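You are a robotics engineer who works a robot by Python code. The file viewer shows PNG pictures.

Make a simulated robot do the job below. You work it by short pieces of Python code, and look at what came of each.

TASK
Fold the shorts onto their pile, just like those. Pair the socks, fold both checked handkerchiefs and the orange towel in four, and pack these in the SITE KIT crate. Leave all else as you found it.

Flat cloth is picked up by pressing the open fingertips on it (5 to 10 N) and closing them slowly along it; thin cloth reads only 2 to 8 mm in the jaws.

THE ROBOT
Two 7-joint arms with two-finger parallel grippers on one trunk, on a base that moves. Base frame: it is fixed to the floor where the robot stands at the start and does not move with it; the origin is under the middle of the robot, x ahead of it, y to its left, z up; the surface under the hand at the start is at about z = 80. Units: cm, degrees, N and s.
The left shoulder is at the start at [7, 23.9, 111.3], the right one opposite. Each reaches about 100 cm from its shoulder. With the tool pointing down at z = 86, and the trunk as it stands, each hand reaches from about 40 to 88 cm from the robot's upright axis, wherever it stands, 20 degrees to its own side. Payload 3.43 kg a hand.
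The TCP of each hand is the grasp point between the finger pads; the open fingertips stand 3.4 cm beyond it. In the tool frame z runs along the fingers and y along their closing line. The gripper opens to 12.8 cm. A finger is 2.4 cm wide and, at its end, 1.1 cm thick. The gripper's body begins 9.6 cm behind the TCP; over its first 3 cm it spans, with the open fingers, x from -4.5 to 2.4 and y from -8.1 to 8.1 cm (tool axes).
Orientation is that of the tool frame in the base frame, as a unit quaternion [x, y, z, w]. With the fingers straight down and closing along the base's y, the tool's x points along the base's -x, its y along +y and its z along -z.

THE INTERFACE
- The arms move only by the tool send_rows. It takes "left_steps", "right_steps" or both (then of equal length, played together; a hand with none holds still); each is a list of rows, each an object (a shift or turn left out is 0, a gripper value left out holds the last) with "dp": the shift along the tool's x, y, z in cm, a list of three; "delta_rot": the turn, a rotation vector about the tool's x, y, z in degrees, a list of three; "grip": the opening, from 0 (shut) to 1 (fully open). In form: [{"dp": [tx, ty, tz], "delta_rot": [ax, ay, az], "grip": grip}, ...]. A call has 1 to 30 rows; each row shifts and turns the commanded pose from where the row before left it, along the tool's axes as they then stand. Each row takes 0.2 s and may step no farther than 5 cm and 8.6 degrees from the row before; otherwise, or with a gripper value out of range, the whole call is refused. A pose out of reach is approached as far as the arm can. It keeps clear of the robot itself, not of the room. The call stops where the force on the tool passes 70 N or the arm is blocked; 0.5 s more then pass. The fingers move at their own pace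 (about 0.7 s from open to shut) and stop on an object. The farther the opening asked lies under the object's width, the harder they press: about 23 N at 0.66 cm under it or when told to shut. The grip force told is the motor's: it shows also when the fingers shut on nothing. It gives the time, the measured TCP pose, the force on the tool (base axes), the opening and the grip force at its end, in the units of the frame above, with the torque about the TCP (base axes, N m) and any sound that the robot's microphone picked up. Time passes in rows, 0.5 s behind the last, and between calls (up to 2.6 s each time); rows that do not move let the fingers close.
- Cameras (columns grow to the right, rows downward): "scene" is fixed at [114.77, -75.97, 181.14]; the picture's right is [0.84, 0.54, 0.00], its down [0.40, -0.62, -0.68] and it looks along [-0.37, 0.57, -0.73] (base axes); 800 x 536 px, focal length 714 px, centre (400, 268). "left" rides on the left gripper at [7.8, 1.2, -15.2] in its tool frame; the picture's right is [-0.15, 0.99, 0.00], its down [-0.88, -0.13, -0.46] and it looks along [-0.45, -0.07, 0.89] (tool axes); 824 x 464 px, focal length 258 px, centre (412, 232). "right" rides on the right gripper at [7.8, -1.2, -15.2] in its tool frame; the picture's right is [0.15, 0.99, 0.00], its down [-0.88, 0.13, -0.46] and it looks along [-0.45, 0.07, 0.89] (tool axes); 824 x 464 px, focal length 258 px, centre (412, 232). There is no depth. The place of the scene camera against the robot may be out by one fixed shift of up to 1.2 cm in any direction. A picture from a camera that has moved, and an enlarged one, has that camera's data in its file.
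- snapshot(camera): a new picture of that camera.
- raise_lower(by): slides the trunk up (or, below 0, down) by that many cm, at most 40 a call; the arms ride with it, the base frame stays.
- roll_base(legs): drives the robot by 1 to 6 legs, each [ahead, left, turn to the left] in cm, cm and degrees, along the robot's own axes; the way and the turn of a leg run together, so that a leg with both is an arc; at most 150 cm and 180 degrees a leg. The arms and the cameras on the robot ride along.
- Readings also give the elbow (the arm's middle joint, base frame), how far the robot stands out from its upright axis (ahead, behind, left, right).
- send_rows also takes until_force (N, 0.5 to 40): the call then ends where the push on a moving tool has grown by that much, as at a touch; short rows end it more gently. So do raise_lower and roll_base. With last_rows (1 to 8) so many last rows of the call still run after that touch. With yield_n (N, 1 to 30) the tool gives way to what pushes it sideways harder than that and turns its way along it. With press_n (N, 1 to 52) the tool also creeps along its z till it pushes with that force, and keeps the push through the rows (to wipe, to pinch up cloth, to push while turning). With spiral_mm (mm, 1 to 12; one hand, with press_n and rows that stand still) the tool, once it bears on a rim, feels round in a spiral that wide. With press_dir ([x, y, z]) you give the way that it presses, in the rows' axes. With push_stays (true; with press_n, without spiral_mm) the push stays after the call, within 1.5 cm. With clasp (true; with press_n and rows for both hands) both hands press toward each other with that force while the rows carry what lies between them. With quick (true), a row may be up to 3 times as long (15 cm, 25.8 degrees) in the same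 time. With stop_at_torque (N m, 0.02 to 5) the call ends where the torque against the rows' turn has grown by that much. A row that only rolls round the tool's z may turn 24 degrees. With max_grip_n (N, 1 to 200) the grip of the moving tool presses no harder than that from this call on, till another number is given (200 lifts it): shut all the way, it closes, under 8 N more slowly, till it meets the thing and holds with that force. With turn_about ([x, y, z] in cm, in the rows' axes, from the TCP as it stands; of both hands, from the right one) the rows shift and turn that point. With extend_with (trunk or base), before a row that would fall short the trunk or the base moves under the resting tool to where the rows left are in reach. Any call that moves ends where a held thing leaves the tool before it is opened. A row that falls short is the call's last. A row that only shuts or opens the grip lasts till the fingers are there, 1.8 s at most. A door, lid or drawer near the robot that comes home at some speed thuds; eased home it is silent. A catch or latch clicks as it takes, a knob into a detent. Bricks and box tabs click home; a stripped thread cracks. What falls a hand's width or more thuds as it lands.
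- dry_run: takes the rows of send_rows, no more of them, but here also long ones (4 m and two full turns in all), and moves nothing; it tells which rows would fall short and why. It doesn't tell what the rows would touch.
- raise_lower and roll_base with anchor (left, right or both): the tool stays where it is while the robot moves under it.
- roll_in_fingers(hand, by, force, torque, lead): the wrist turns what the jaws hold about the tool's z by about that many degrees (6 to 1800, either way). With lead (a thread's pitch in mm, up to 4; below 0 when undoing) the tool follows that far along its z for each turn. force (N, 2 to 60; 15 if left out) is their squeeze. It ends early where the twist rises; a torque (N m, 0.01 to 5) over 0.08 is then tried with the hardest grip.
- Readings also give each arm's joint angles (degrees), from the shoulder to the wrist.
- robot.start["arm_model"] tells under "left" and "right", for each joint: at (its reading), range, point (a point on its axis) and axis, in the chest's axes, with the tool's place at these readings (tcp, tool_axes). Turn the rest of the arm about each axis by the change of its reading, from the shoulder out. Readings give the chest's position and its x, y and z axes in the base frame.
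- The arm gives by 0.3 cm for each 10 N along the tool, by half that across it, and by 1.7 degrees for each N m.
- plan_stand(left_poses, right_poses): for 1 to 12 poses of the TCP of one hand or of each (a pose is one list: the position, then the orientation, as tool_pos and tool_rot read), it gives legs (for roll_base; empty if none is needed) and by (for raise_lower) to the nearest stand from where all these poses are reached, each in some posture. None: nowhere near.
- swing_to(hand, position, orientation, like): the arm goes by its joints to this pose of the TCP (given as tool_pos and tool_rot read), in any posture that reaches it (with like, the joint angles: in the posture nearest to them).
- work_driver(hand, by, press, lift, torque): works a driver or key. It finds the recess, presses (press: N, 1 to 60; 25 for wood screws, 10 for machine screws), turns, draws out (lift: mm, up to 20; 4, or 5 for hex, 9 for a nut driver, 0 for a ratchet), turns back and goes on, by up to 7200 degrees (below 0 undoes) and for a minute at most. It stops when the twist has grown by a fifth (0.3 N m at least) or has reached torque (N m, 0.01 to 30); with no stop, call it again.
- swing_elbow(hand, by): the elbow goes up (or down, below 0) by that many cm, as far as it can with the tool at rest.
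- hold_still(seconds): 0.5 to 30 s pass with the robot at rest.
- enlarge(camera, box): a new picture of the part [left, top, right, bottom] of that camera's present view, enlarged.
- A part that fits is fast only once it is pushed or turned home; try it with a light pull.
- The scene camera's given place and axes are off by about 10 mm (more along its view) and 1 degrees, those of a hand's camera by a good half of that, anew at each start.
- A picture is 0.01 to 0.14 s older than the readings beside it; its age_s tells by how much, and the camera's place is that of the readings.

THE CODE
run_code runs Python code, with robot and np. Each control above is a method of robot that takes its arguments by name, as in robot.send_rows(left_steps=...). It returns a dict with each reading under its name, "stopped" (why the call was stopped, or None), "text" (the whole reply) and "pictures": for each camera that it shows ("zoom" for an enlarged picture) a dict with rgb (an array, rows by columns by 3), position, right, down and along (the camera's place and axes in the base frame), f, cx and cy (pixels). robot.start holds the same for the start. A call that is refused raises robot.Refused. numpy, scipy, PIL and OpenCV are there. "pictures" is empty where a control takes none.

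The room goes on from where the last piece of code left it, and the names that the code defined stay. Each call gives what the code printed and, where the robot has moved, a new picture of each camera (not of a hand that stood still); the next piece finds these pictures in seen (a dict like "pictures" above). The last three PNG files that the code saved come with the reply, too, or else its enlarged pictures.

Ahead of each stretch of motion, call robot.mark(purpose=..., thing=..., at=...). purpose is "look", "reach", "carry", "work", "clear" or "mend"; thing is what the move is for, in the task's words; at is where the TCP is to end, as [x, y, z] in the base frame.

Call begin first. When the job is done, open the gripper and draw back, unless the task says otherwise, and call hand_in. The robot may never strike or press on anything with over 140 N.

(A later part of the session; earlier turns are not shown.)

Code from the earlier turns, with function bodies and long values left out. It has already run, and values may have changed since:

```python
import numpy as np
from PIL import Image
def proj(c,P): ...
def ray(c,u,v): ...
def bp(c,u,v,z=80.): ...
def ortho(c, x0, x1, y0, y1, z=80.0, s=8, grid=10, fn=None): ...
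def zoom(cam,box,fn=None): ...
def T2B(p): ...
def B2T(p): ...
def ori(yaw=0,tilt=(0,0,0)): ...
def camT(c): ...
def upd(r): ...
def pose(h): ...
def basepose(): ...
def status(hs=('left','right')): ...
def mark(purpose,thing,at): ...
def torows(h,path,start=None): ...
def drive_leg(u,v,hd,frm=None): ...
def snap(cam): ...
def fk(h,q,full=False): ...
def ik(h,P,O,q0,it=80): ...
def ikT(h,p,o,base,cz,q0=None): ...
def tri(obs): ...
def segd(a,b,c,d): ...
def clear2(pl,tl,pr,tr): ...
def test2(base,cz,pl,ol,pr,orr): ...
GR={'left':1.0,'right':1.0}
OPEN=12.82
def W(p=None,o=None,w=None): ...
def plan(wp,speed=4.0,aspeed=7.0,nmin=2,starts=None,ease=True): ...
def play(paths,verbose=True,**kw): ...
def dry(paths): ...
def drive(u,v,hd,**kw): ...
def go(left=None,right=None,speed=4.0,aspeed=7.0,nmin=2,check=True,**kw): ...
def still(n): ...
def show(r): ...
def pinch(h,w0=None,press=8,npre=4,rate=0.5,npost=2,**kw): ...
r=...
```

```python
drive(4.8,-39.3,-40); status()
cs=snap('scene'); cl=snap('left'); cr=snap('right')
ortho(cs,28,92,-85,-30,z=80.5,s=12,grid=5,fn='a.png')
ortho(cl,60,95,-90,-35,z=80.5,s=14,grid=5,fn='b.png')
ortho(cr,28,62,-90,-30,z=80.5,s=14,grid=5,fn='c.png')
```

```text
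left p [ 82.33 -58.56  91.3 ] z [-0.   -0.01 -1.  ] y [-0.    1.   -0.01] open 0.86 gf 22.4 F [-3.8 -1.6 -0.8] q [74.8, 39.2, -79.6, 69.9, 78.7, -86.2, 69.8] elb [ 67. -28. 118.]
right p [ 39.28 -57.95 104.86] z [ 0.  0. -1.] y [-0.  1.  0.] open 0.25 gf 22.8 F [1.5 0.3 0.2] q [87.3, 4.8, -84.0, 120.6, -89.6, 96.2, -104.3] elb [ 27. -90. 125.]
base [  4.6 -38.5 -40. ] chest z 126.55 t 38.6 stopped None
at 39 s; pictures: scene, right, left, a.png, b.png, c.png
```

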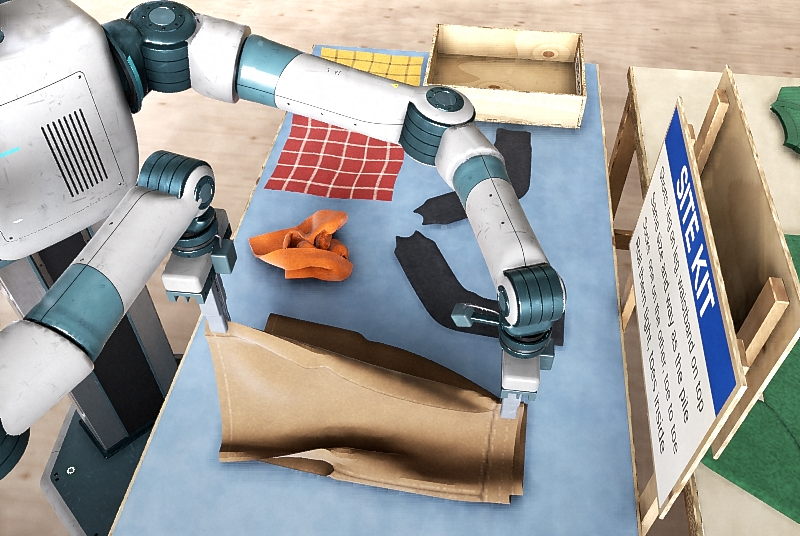

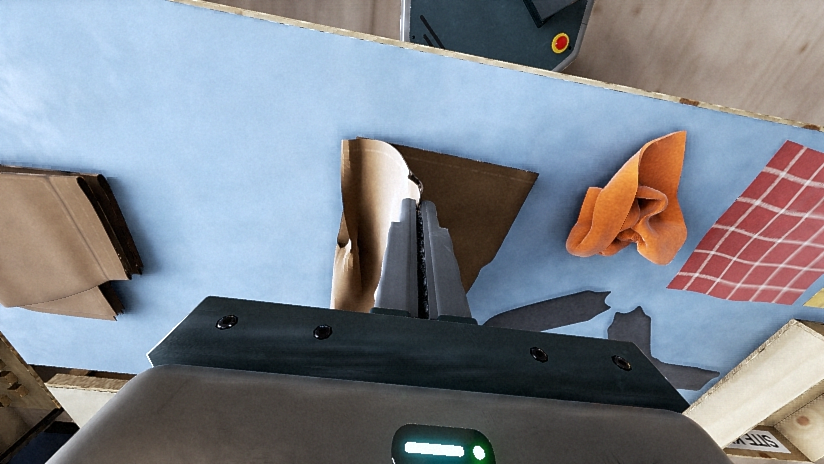

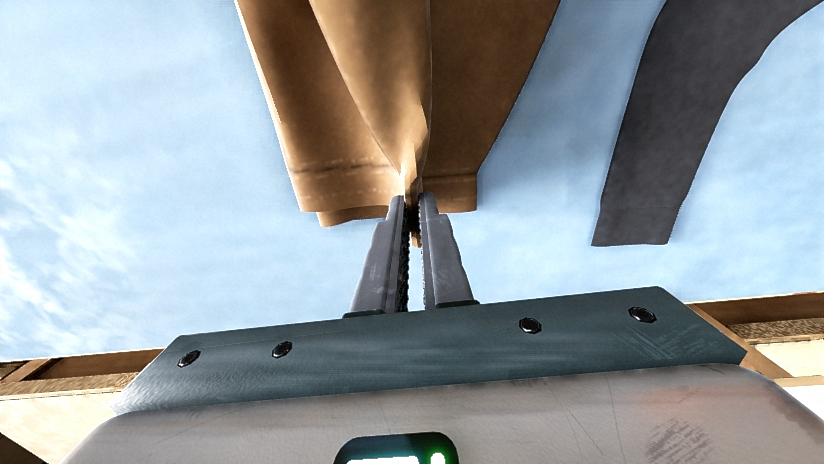

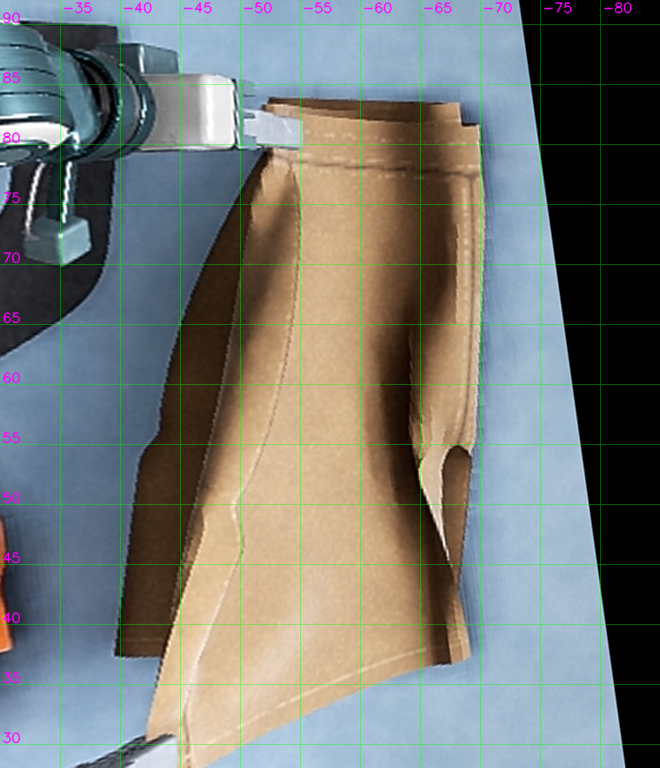

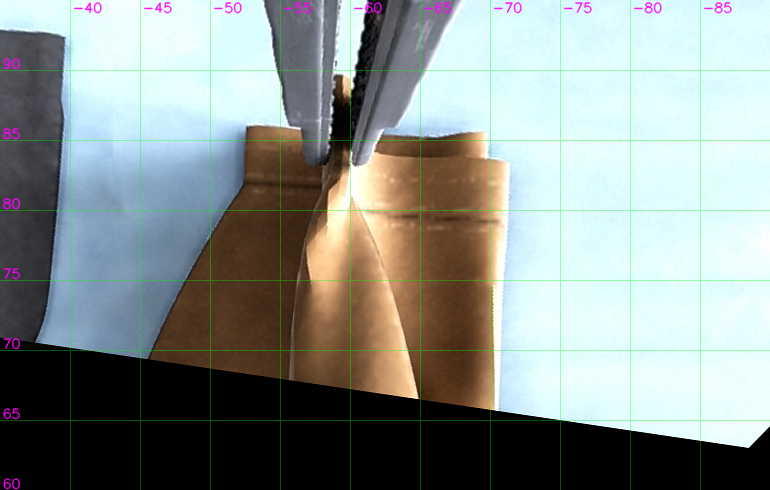

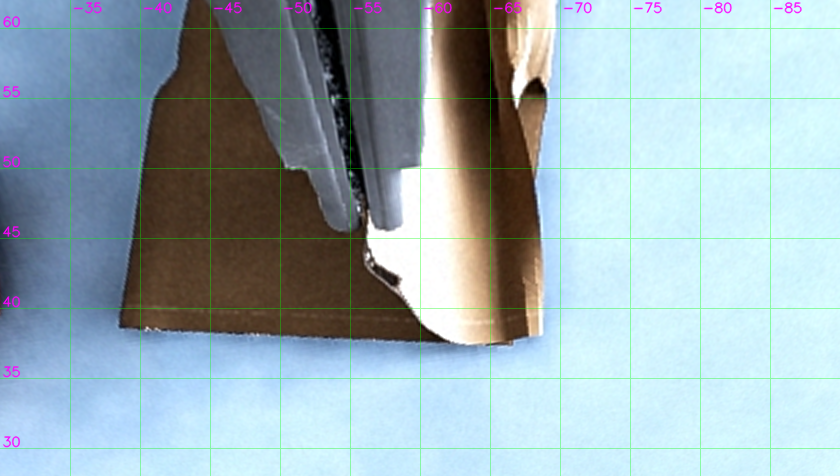

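```python
go(left=[W([82.8,-57.6,89.0]),W([83.2,-56.8,85.8])],right=[W([39.7,-49,94.5]),W([40.0,-43.3,85.8])],speed=2.5)
status()
cs=snap('scene'); cl=snap('left'); cr=snap('right')
ortho(cs,28,92,-85,-30,z=81,s=12,grid=5,fn='a.png')
zoom('left',[300,120,540,255],'b.png');zoom('right',[300,120,540,255],'c.png')
```

```text
NOTE ["left joints allow a turn about the tool's z of: [230.0, -110.0]", "right joints allow a turn about the tool's z of: [280.0, -80.0]"]
left p [ 83.15 -56.93  85.78] z [-0. -0. -1.] y [ 0.  1. -0.] open 0.86 gf 22.1 F [-4.5 -0.8 -0.5] q [70.3, 39.2, -79.6, 66.6, 76.8, -81.7, 66.7] elb [ 67. -28. 115.]
right p [ 39.99 -43.44  85.79] z [ 0.  0. -1.] y [-0.  1.  0.] open 0.25 gf 22.1 F [1.3 0.1 1.3] q [70.8, -13.5, -103.7, 106.8, -110.7, 87.0, -96.9] elb [ 32. -76. 112.]
base [  4.6 -38.5 -40. ] chest z 126.55 t 41.7 stopped None
at 42 s; pictures: scene, right, left, a.png, b.png, c.png
```

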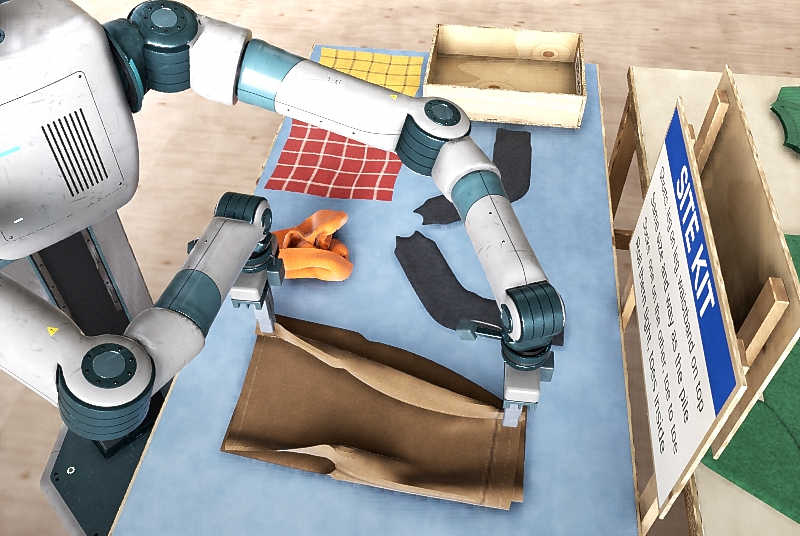

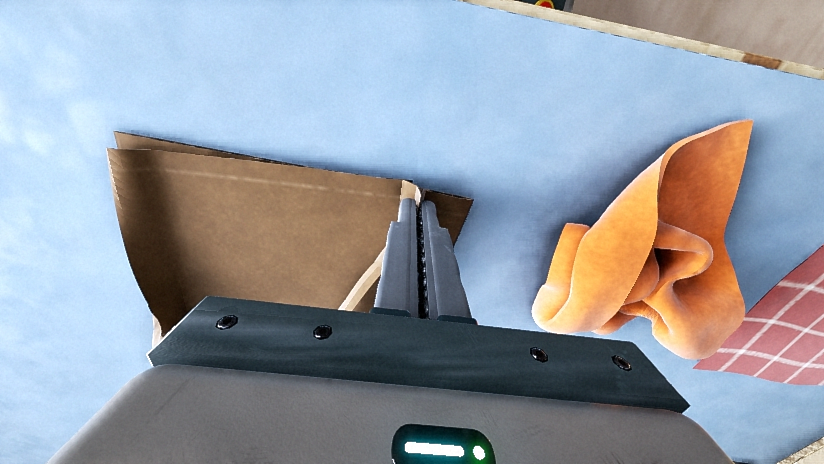

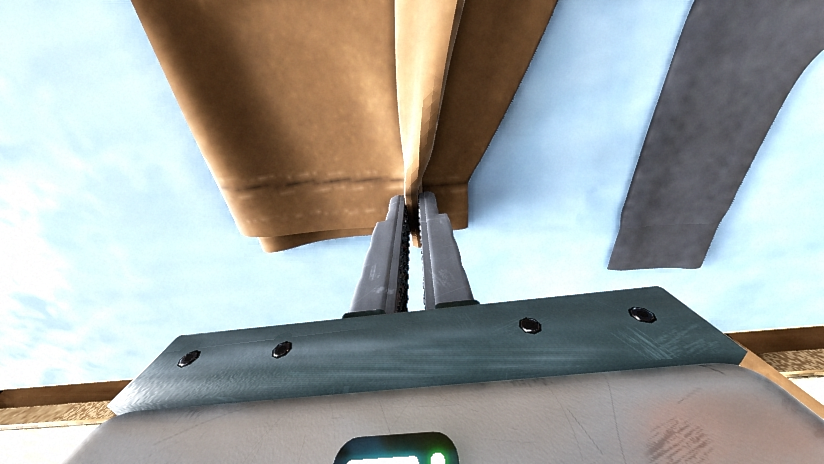

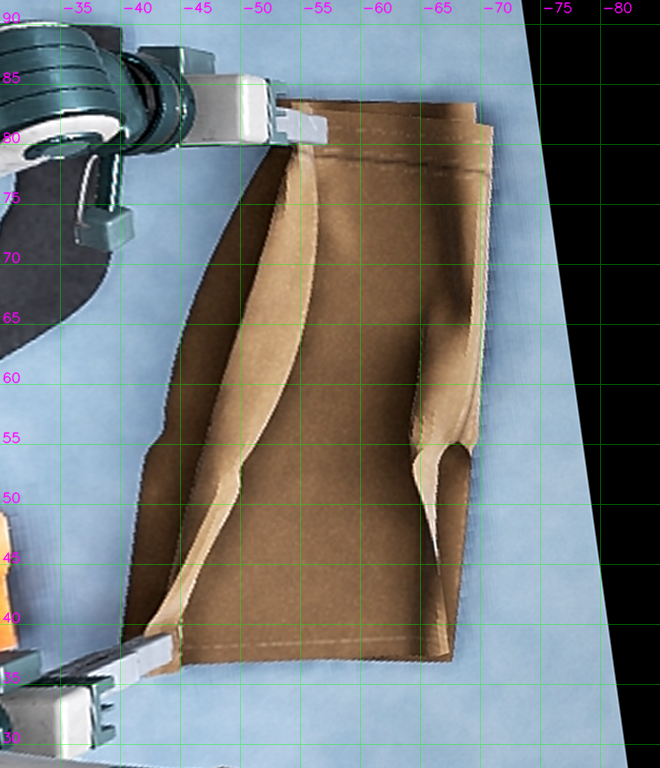

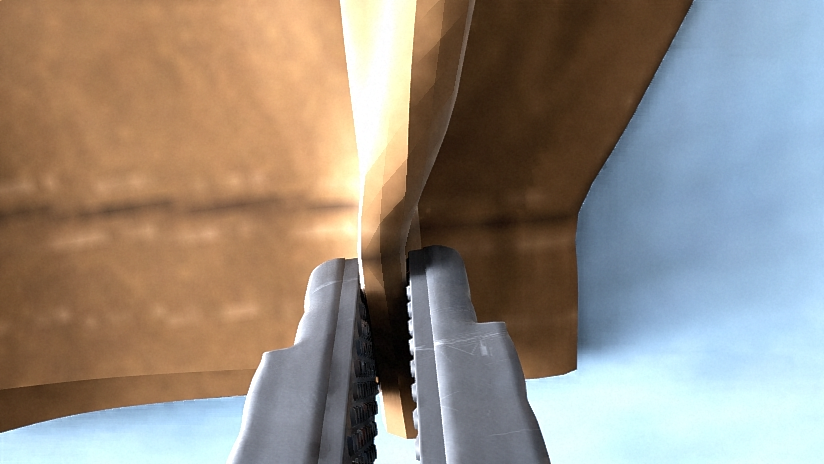

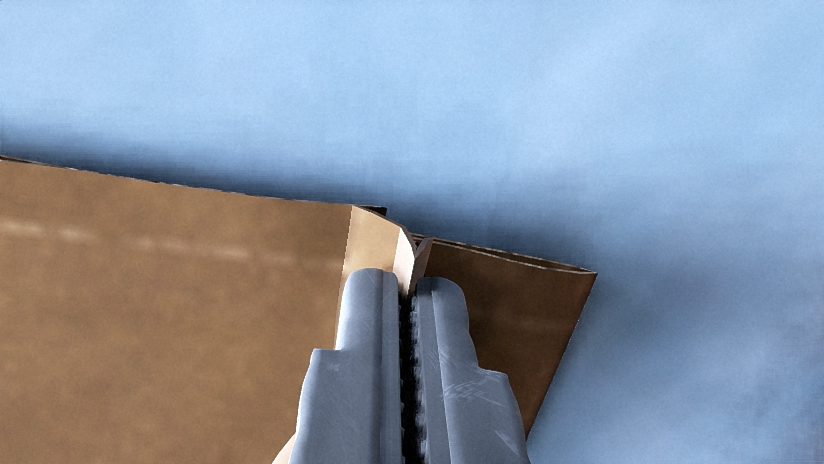

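```python
mark('clear','shorts',[40,-43,93])
go(left=[W(None,None,3),W([83.2,-56.3,86],None,8),W([83,-56,93])],right=[W(None,None,3),W([40,-43,86],None,8),W([40,-43,93])],speed=2.5,nmin=8)
status()
cs=snap('scene'); cl=snap('left'); cr=snap('right')
ortho(cs,28,92,-85,-30,z=81,s=12,grid=5,fn='a.png')
```

```text
NOTE ["left joints allow a turn about the tool's z of: [240.0, -100.0]", "right joints allow a turn about the tool's z of: [270.0, -80.0]"]
left p [ 83.04 -56.01  92.95] z [-0. -0. -1.] y [ 0.  1. -0.] open 7.96 gf 0.1 F [-2.2 -1.3 -1.8] q [75.6, 42.5, -79.1, 72.5, 79.7, -87.6, 68.9] elb [ 67. -26. 119.]
right p [ 40.03 -43.04  93.  ] z [ 0.  0. -1.] y [-0.  1.  0.] open 7.96 gf 0.0 F [-0.   0.2  0.9] q [75.8, -14.5, -96.4, 110.3, -104.1, 92.0, -94.6] elb [ 34. -76. 116.]
base [  4.6 -38.5 -40. ] chest z 126.57 t 49.0 stopped None
at 49 s; pictures: scene, right, left, a.png
```

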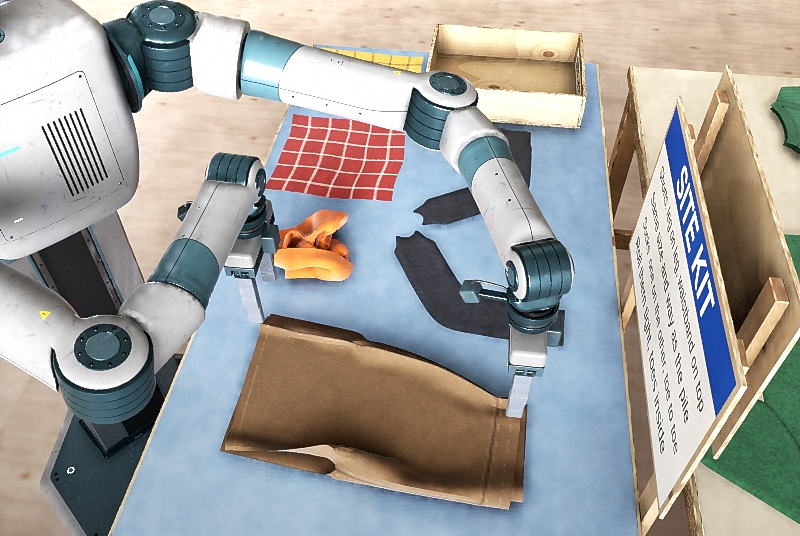

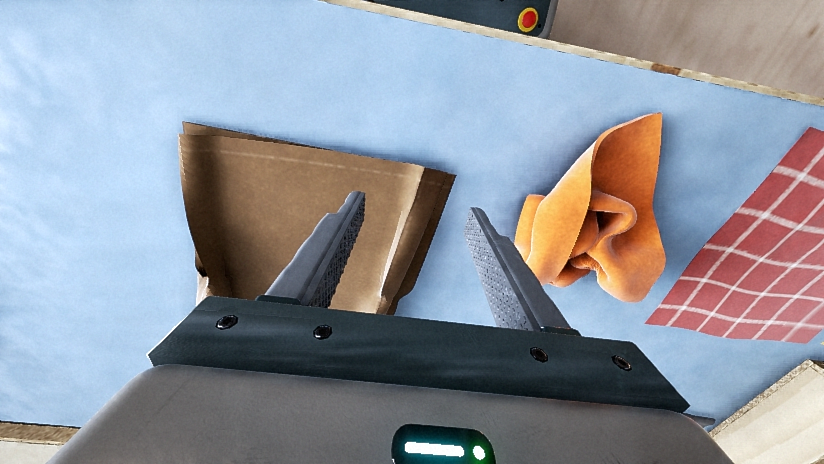

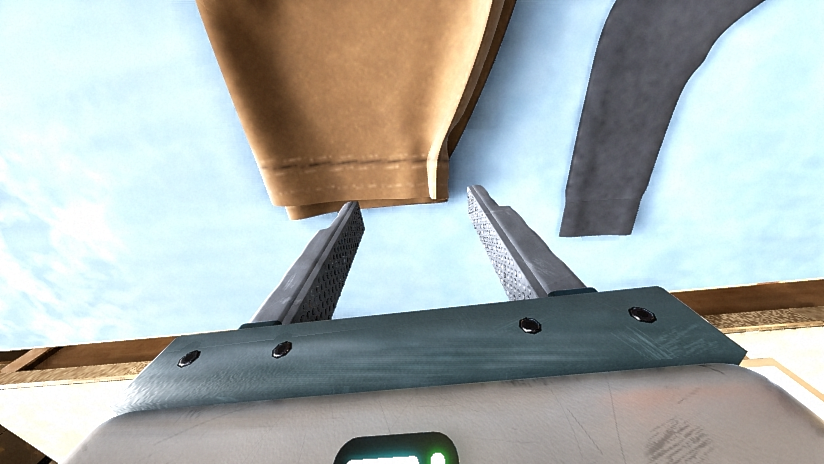

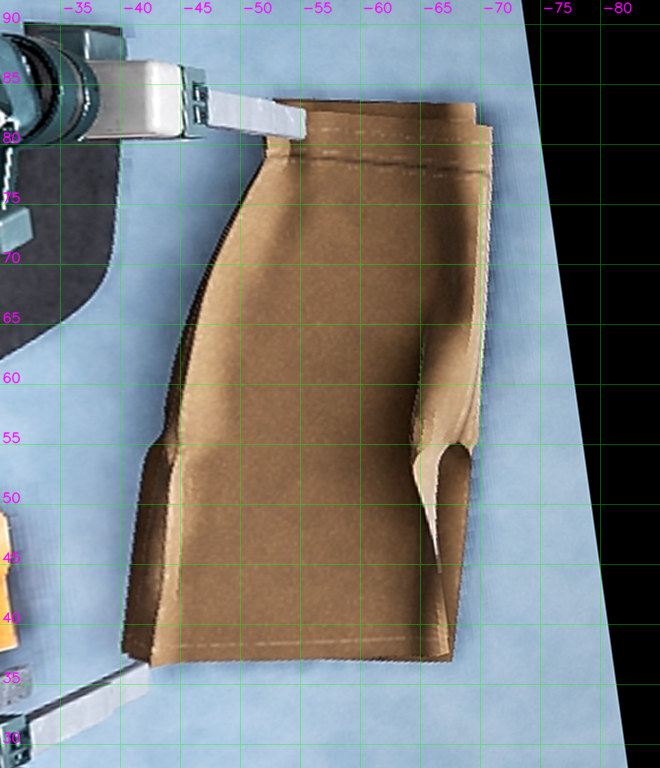

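```python
zs=camT(zoom('scene',[205,300,540,524],'a.png'))
zl=camT(zoom('left',[230,60,530,230],'b.png'));zr=camT(zoom('right',[160,110,500,310],'c.png'))
```

```text
at 49 s; pictures: a.png, b.png, c.png
```

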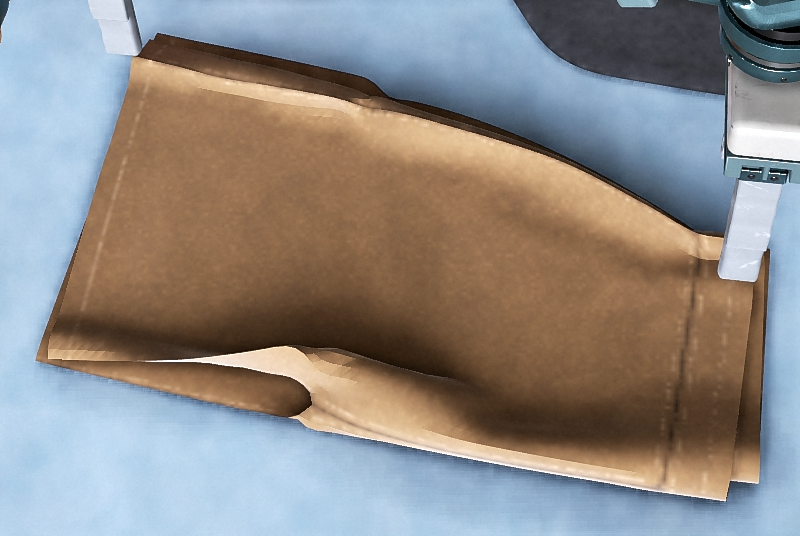

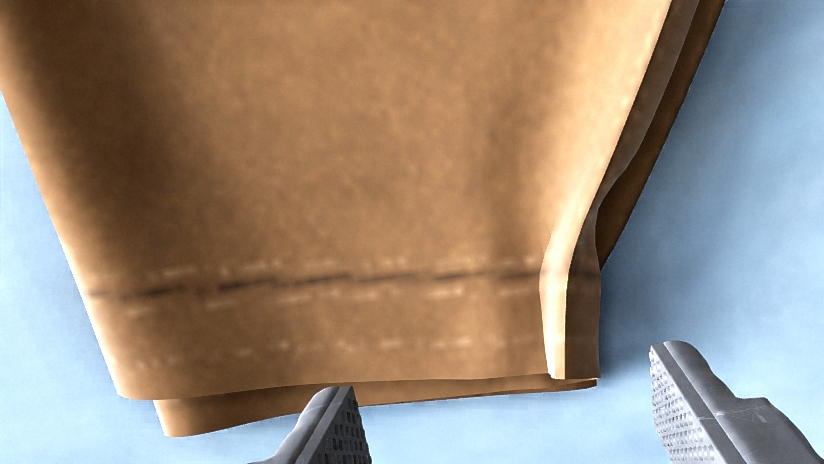

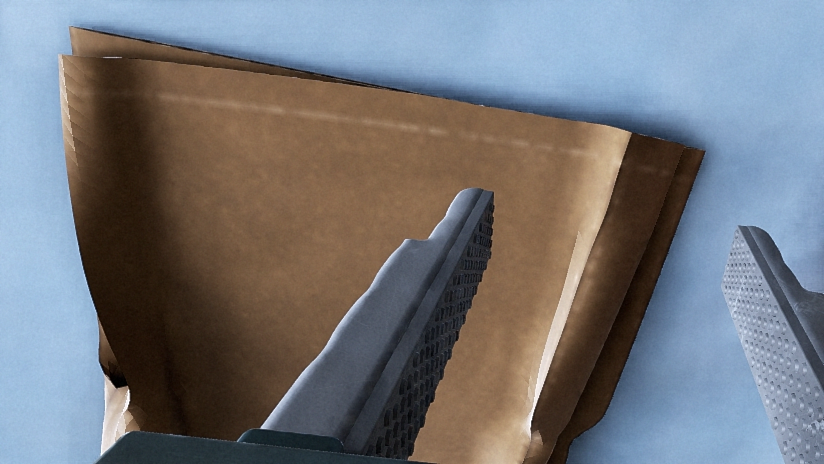

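```python
ortho(zl,70,92,-76,-46,z=81,s=24,grid=5,fn='a.png')
ortho(zr,32,60,-74,-34,z=81,s=20,grid=5,fn='b.png')
mark('reach','shorts',[79.5,-61.5,84.2])
go(left=[W([81,-59,92],ori(-50),6.5),W([79.6,-61.5,89],ori(-90),6.5)],right=[W([42,-65,99],ori(-45),7),W([48,-88,100],ori(-90),7)])
status()
cl=snap('left'); ortho(cl,68,92,-80,-48,z=81,s=24,grid=5,fn='c.png')
```

```text
NOTE ["left joints allow a turn about the tool's z of: [150.0, -190.0]", "right joints allow a turn about the tool's z of: [240.0, -100.0]"]
left p [ 79.56 -61.49  89.1 ] z [ 0.  0. -1.] y [1.   0.01 0.  ] open 6.44 gf 0.0 F [2.8 2.2 1.9] q [75.5, 36.6, -84.7, 71.3, 79.7, -82.9, -15.2] elb [ 67. -30. 118.]
right p [ 48.03 -88.06 100.08] z [-0. -0. -1.] y [ 1.  0. -0.] open 6.95 gf 0.1 F [-0.2 -0.5 -1.7] q [82.5, 24.7, -82.4, 90.2, -97.0, 94.5, -65.2] elb [ 16. -99. 122.]
base [  4.6 -38.5 -40. ] chest z 126.54 t 52.6 stopped None
at 53 s; pictures: scene, right, left, a.png, b.png, c.png
```

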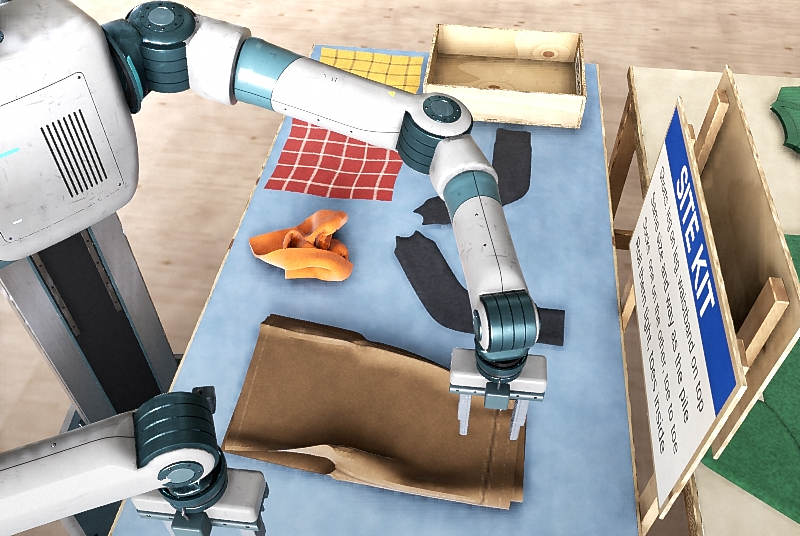

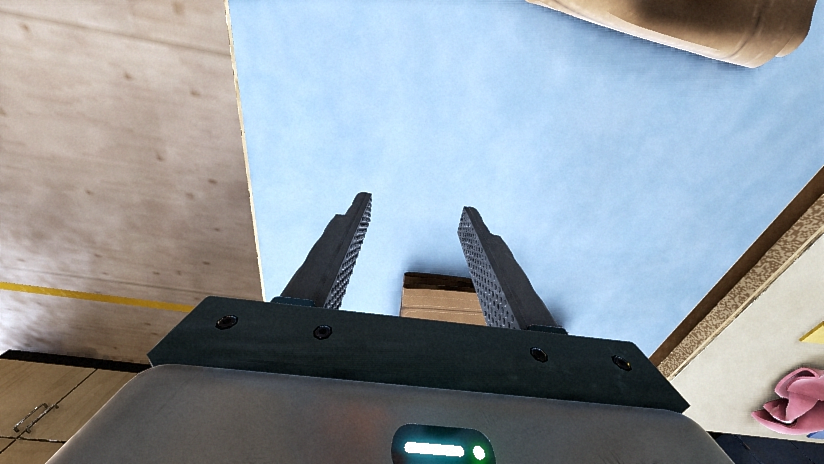

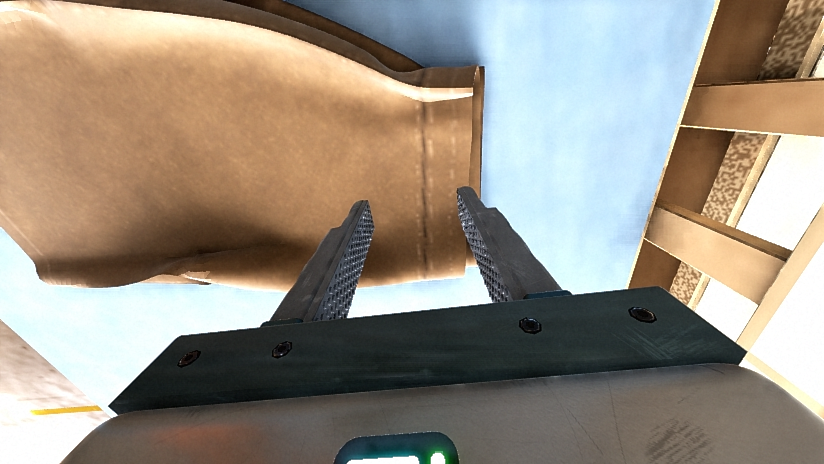

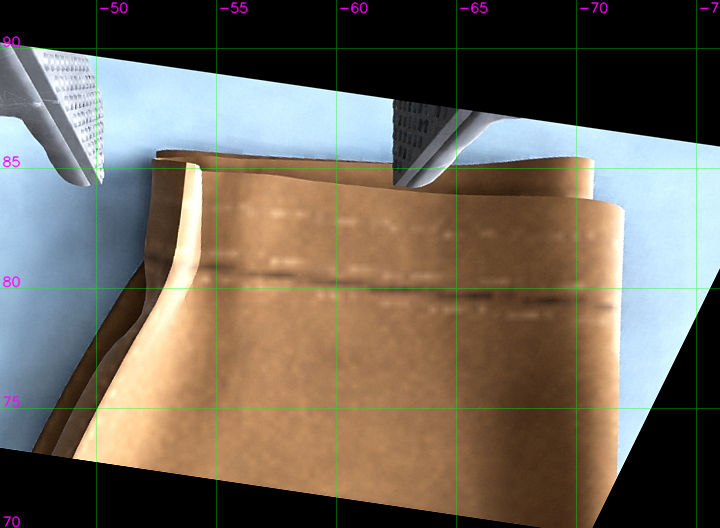

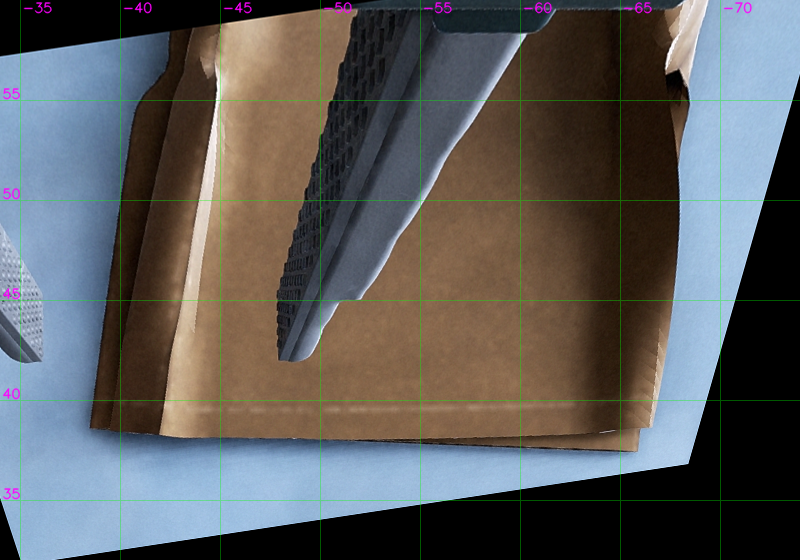

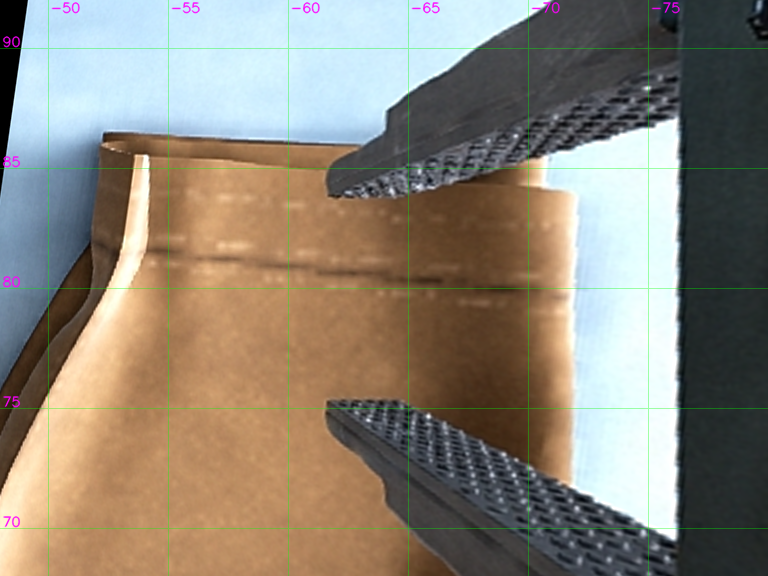

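```python
def pinch(h,shift=(0,0,0),press=9,npre=5,rate=0.6,wlast=1.6,**kw):
    "close slowly under a press; shift: table-frame shift of the TCP over the closing"
    w0=GR[h]*OPEN; n=max(1,int(round((w0-wlast)/rate))); ws=list(np.linspace(w0,wlast,n+1)[1:])+[0.]
    p,o=pose(h); s=o.inv().apply(np.asarray(shift,float)); rows=still(npre); wp=w0
    for w in ws:
        f=(wp-max(w,wlast*.5))/(w0-wlast*.5); wp=max(w,wlast*.5)
        rows.append({'dp':[float(s[0]*f),float(s[1]*f),0.],'grip':float(w/OPEN)})
    rows+=[{'dp':[0,0,0],'grip':0.}]*2
    r=upd(robot.send_rows(**{h+'_steps':rows},press_n=press,**kw)); GR[h]=0.; show(r)
    if r['stopped']: print('STOPPED',r['stopped'])
    return r
def play(paths,**kw):
    N=len(next(iter(paths.values()))); i=0; r=None
    nch=int(np.ceil(N/30)); sz=int(np.ceil(N/nch))
    while i<N:
        args={h+'_steps':torows(h,paths[h][i:i+sz]) for h in paths}
        r=upd(robot.send_rows(**args,**kw))
        for h in paths:
            gs=[x[2] for x in paths[h][i:i+sz] if x[2] is not None]
            if gs: GR[h]=gs[-1]
        show(r)
        if r['stopped']: print('STOPPED',r['stopped']); break
        i+=sz
    return r
go(left=[W([80.05,-61.5,84.8])],speed=2.5)
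pinch('left',shift=(-2.4,0,0),press=10); status(['left'])
zoom('left',[320,130,520,242],'a.png');zoom('scene',[420,380,570,520],'b.png')
```

```text
left p [ 77.91 -61.62  84.21] z [ 0.01 -0.   -1.  ] y [1.   0.   0.01] open 0.94 gf 22.8 F [ 7.2  2.9 11.9] q [71.0, 35.9, -84.8, 72.0, 76.2, -79.1, -13.2] elb [ 66. -30. 115.]
base [  4.6 -38.5 -40. ] chest z 126.54 t 57.2 stopped None
at 57 s; pictures: scene, left, a.png, b.png
```

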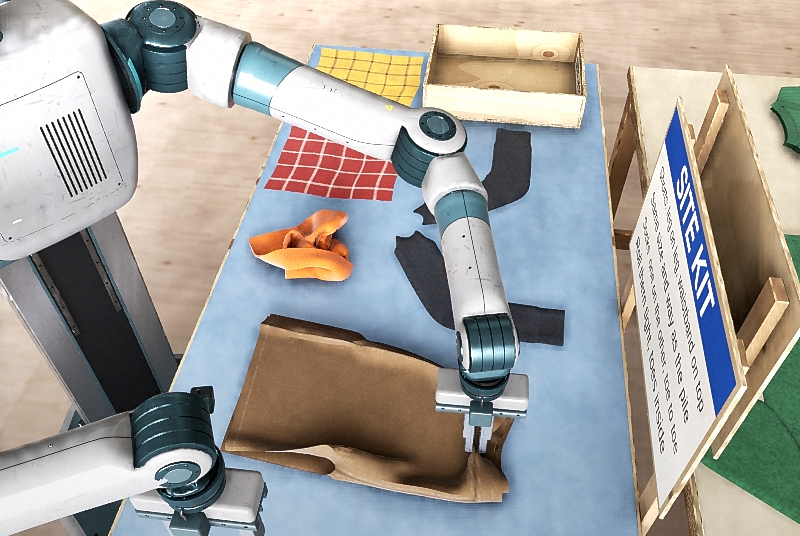

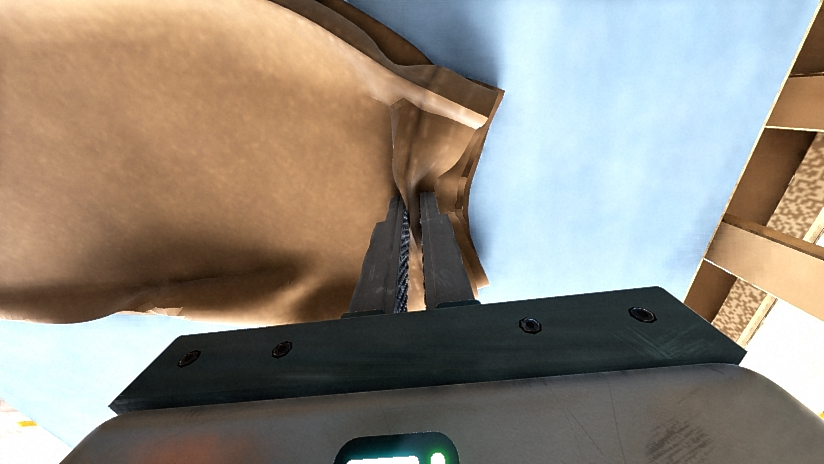

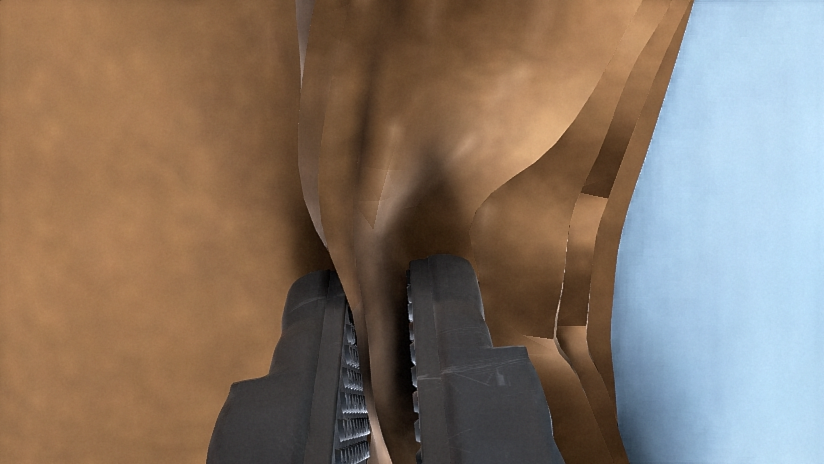

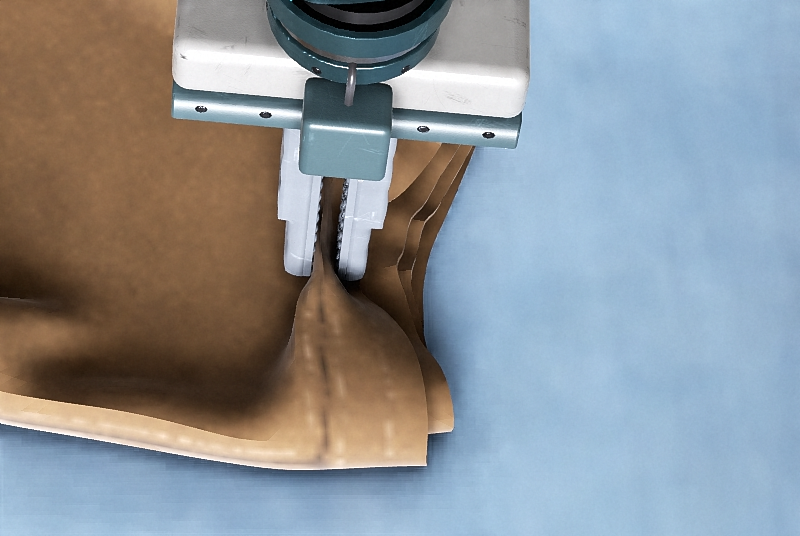

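```python
mark('work','shorts',[46.5,-60.5,87])
go(left=[W([77,-61.5,87]),W([75.5,-61.5,90])],speed=2); status(['left'])
zoom('left',[320,100,560,235],'a.png');zoom('scene',[400,360,570,520],'b.png')
```

```text
left p [ 75.31 -61.35  89.47] z [ 0. -0. -1.] y [1. 0. 0.] open 0.68 gf 18.8 F [3.  2.2 1. ] q [73.9, 38.8, -83.1, 81.5, 77.6, -84.5, -7.5] elb [ 67. -28. 117.]
base [  4.6 -38.5 -40. ] chest z 126.53 t 58.7 stopped None
at 59 s; pictures: scene, left, a.png, b.png
```

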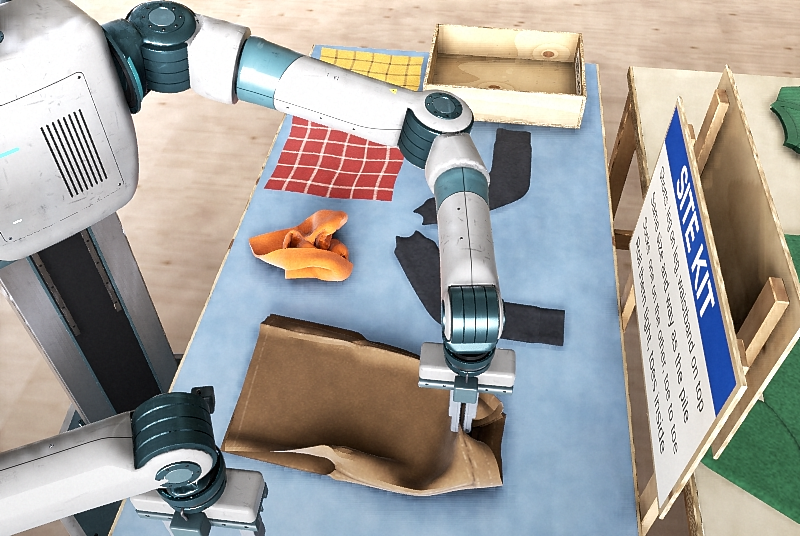

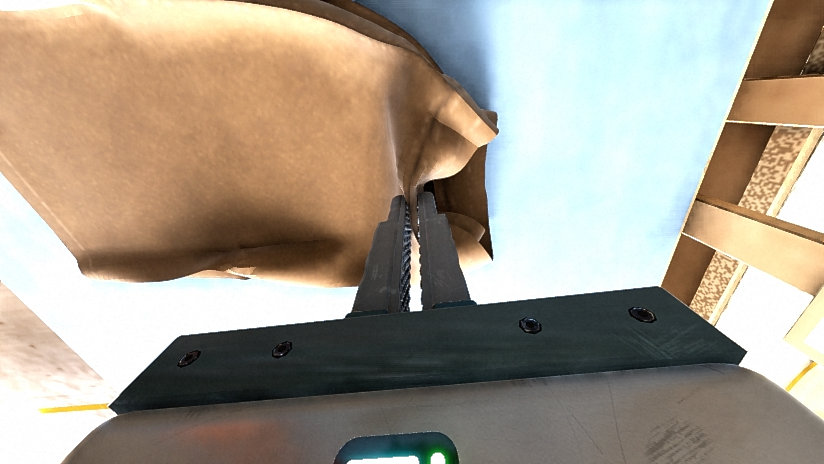

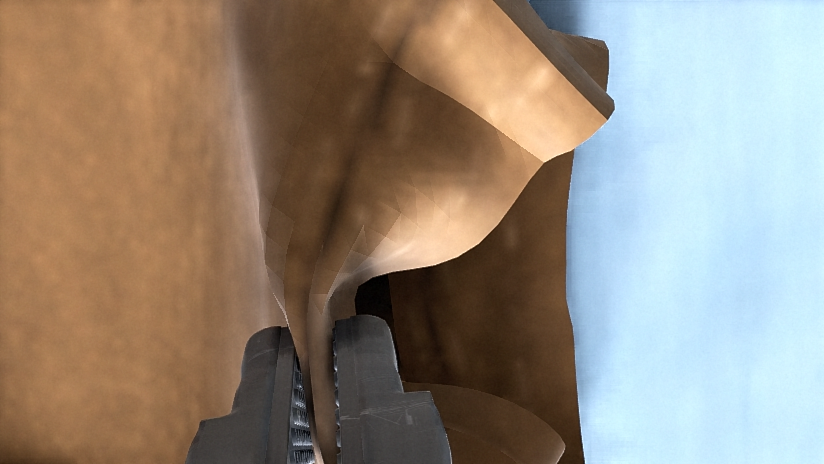

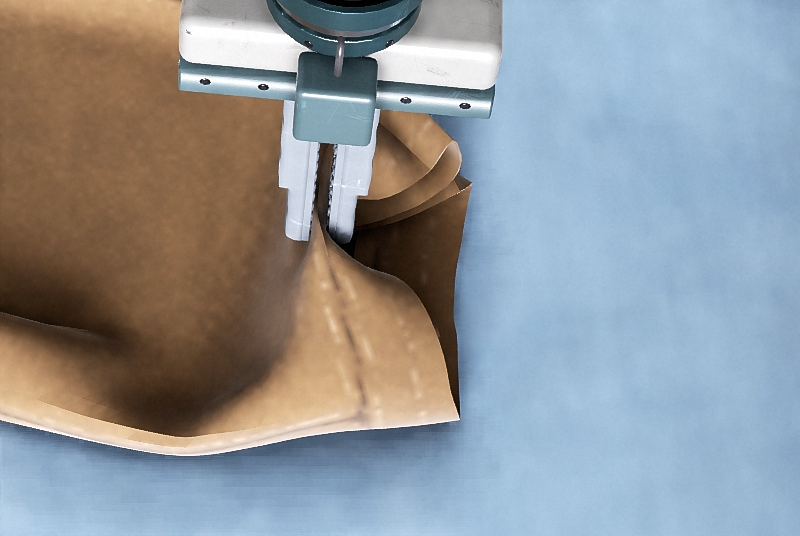

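```python
go(left=[W([70,-61.3,96.5]),W([61.5,-61,100.5])],speed=2.5); status(['left'])
zoom('scene',[260,260,560,520],'b.png')
```

```text
left p [ 61.52 -61.01 100.53] z [ 0.01 -0.   -1.  ] y [1.   0.   0.01] open 0.68 gf 18.1 F [3.1 3.2 0. ] q [80.8, 40.3, -80.4, 108.8, 83.9, -95.6, 17.6] elb [ 68. -28. 121.]
base [  4.6 -38.5 -40. ] chest z 126.44 t 61.3 stopped None
at 61 s; pictures: scene, left, b.png
```

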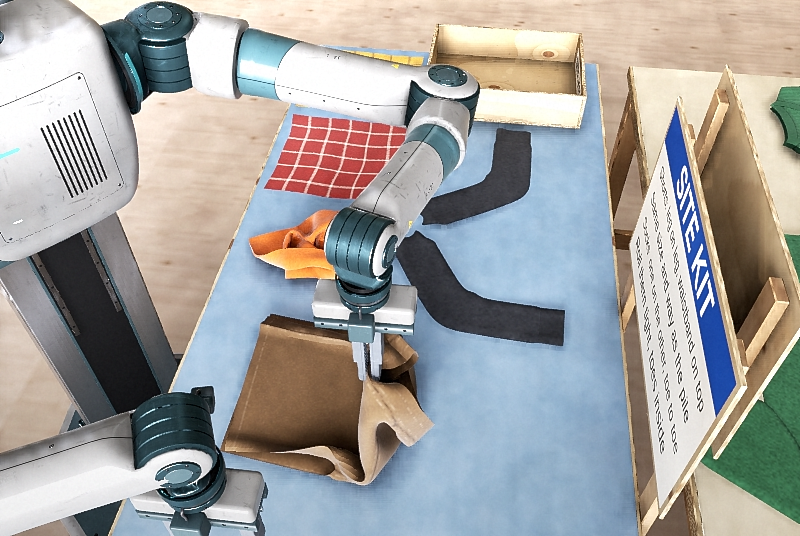

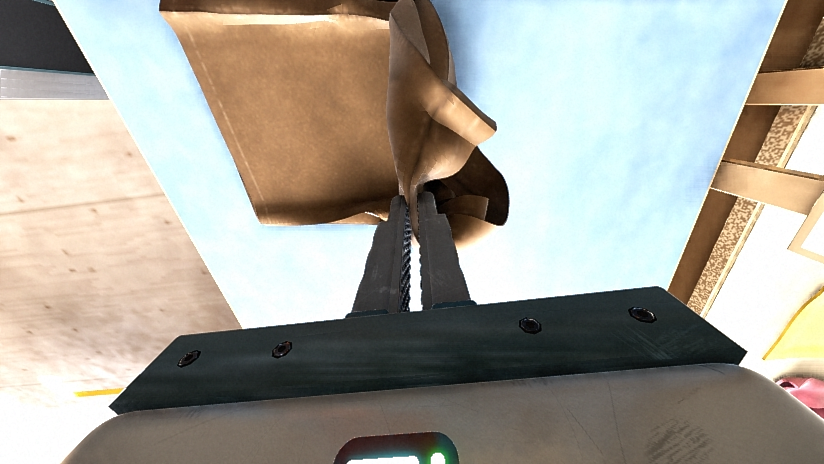

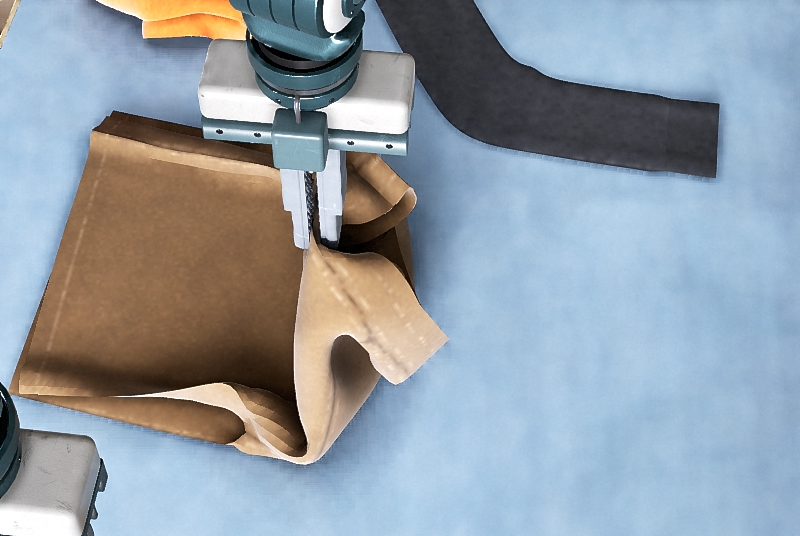

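```python
go(left=[W([53,-60.5,95.5]),W([46.2,-60,87.2])],speed=3); status(['left'])
zoom('scene',[210,280,450,520],'a.png')
mark('clear','shorts',[43,-59,97])
go(left=[W(None,None,3),W([45.2,-60,87.6],None,7),W([44,-59.5,97])],speed=2.5,nmin=8); status(['left'])
zoom('scene',[210,280,450,520],'b.png')
```

```text
left p [ 46.15 -60.03  87.28] z [ 0.01 -0.   -1.  ] y [1.   0.   0.01] open 0.68 gf 18.0 F [3.5 2.3 1.9] q [67.2, 32.3, -89.4, 122.9, 66.9, -90.9, 40.4] elb [ 65. -32. 112.]
base [  4.6 -38.5 -40. ] chest z 126.59 t 64.1 stopped None
left p [ 43.99 -59.57  96.98] z [ 0.01 -0.   -1.  ] y [1.   0.   0.01] open 6.95 gf 0.2 F [3.1 2.3 1.5] q [75.4, 30.6, -83.6, 130.1, 79.1, -97.4, 48.1] elb [ 66. -34. 117.]
base [  4.6 -38.5 -40. ] chest z 126.52 t 66.4 stopped None
at 66 s; pictures: scene, left, a.png, b.png
```

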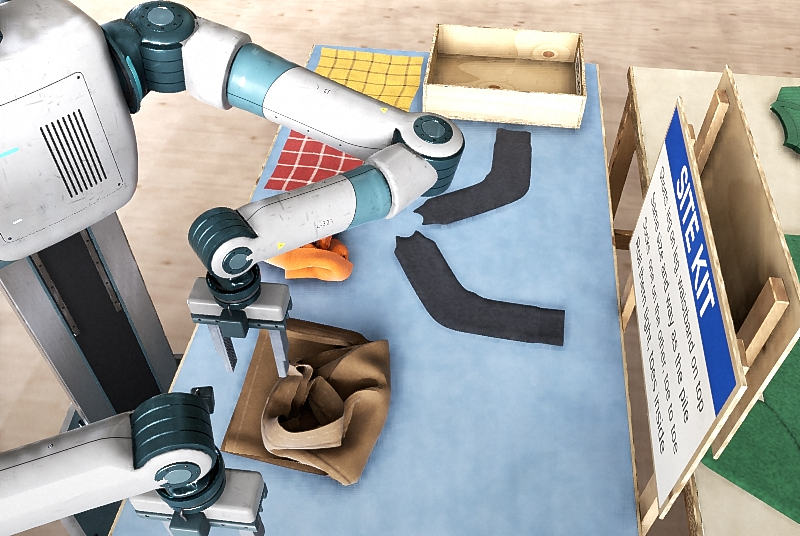

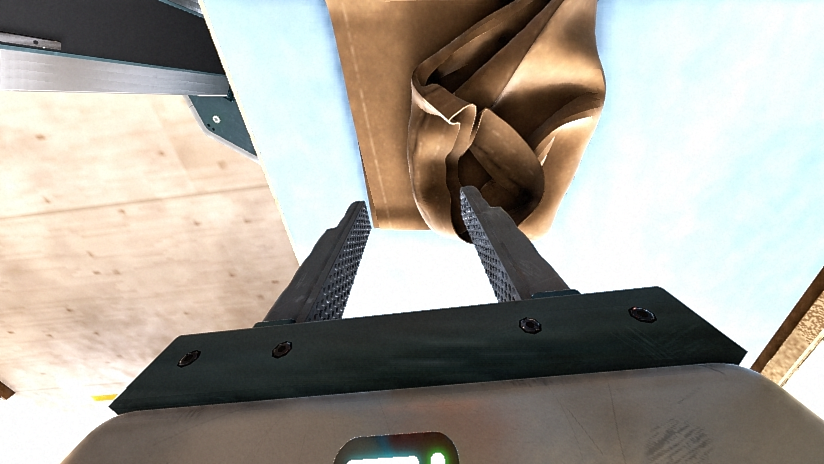

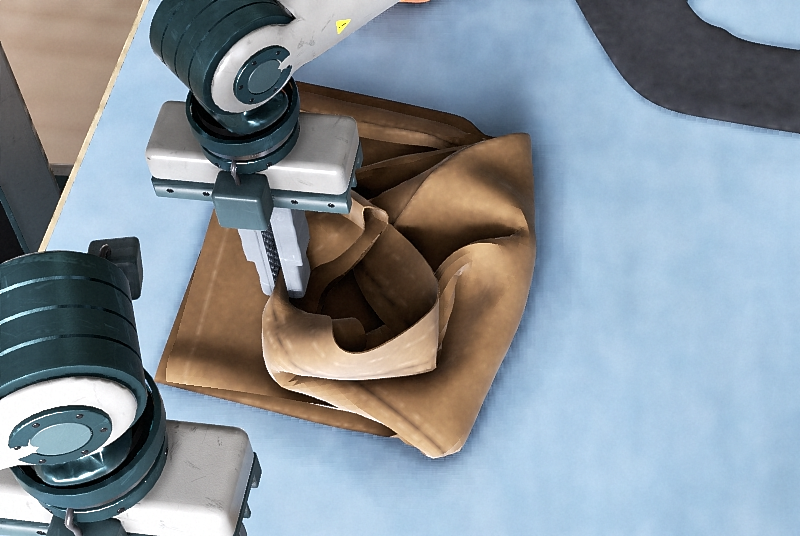

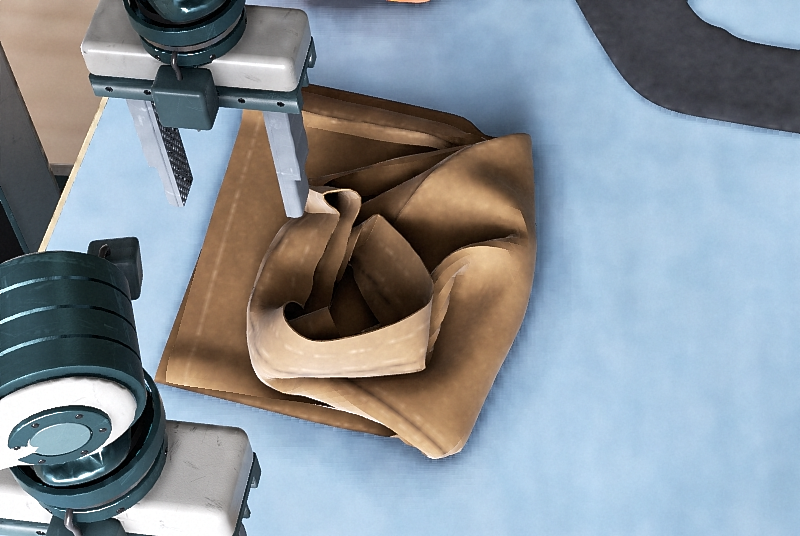

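```python
zs=camT(zoom('scene',[250,345,385,480],'a.png'))
zl=camT(zoom('left',[330,20,630,250],'b.png'))
cl=snap('left'); cs=snap('scene')
print(zs['f'],zs['cx'],zs['cy'],zl['f'],zl['cx'],zl['cy'])
def gam(fn,g=0.6):
    im=np.array(Image.open(fn)).astype(float)/255; Image.fromarray((im**g*255).astype('u1')).save(fn)
gam('a.png',.75);gam('b.png',.7)
```

```text
2833.0 727.6 -305.7 520.4 274.8 427.7
at 66 s; pictures: a.png, b.png
```

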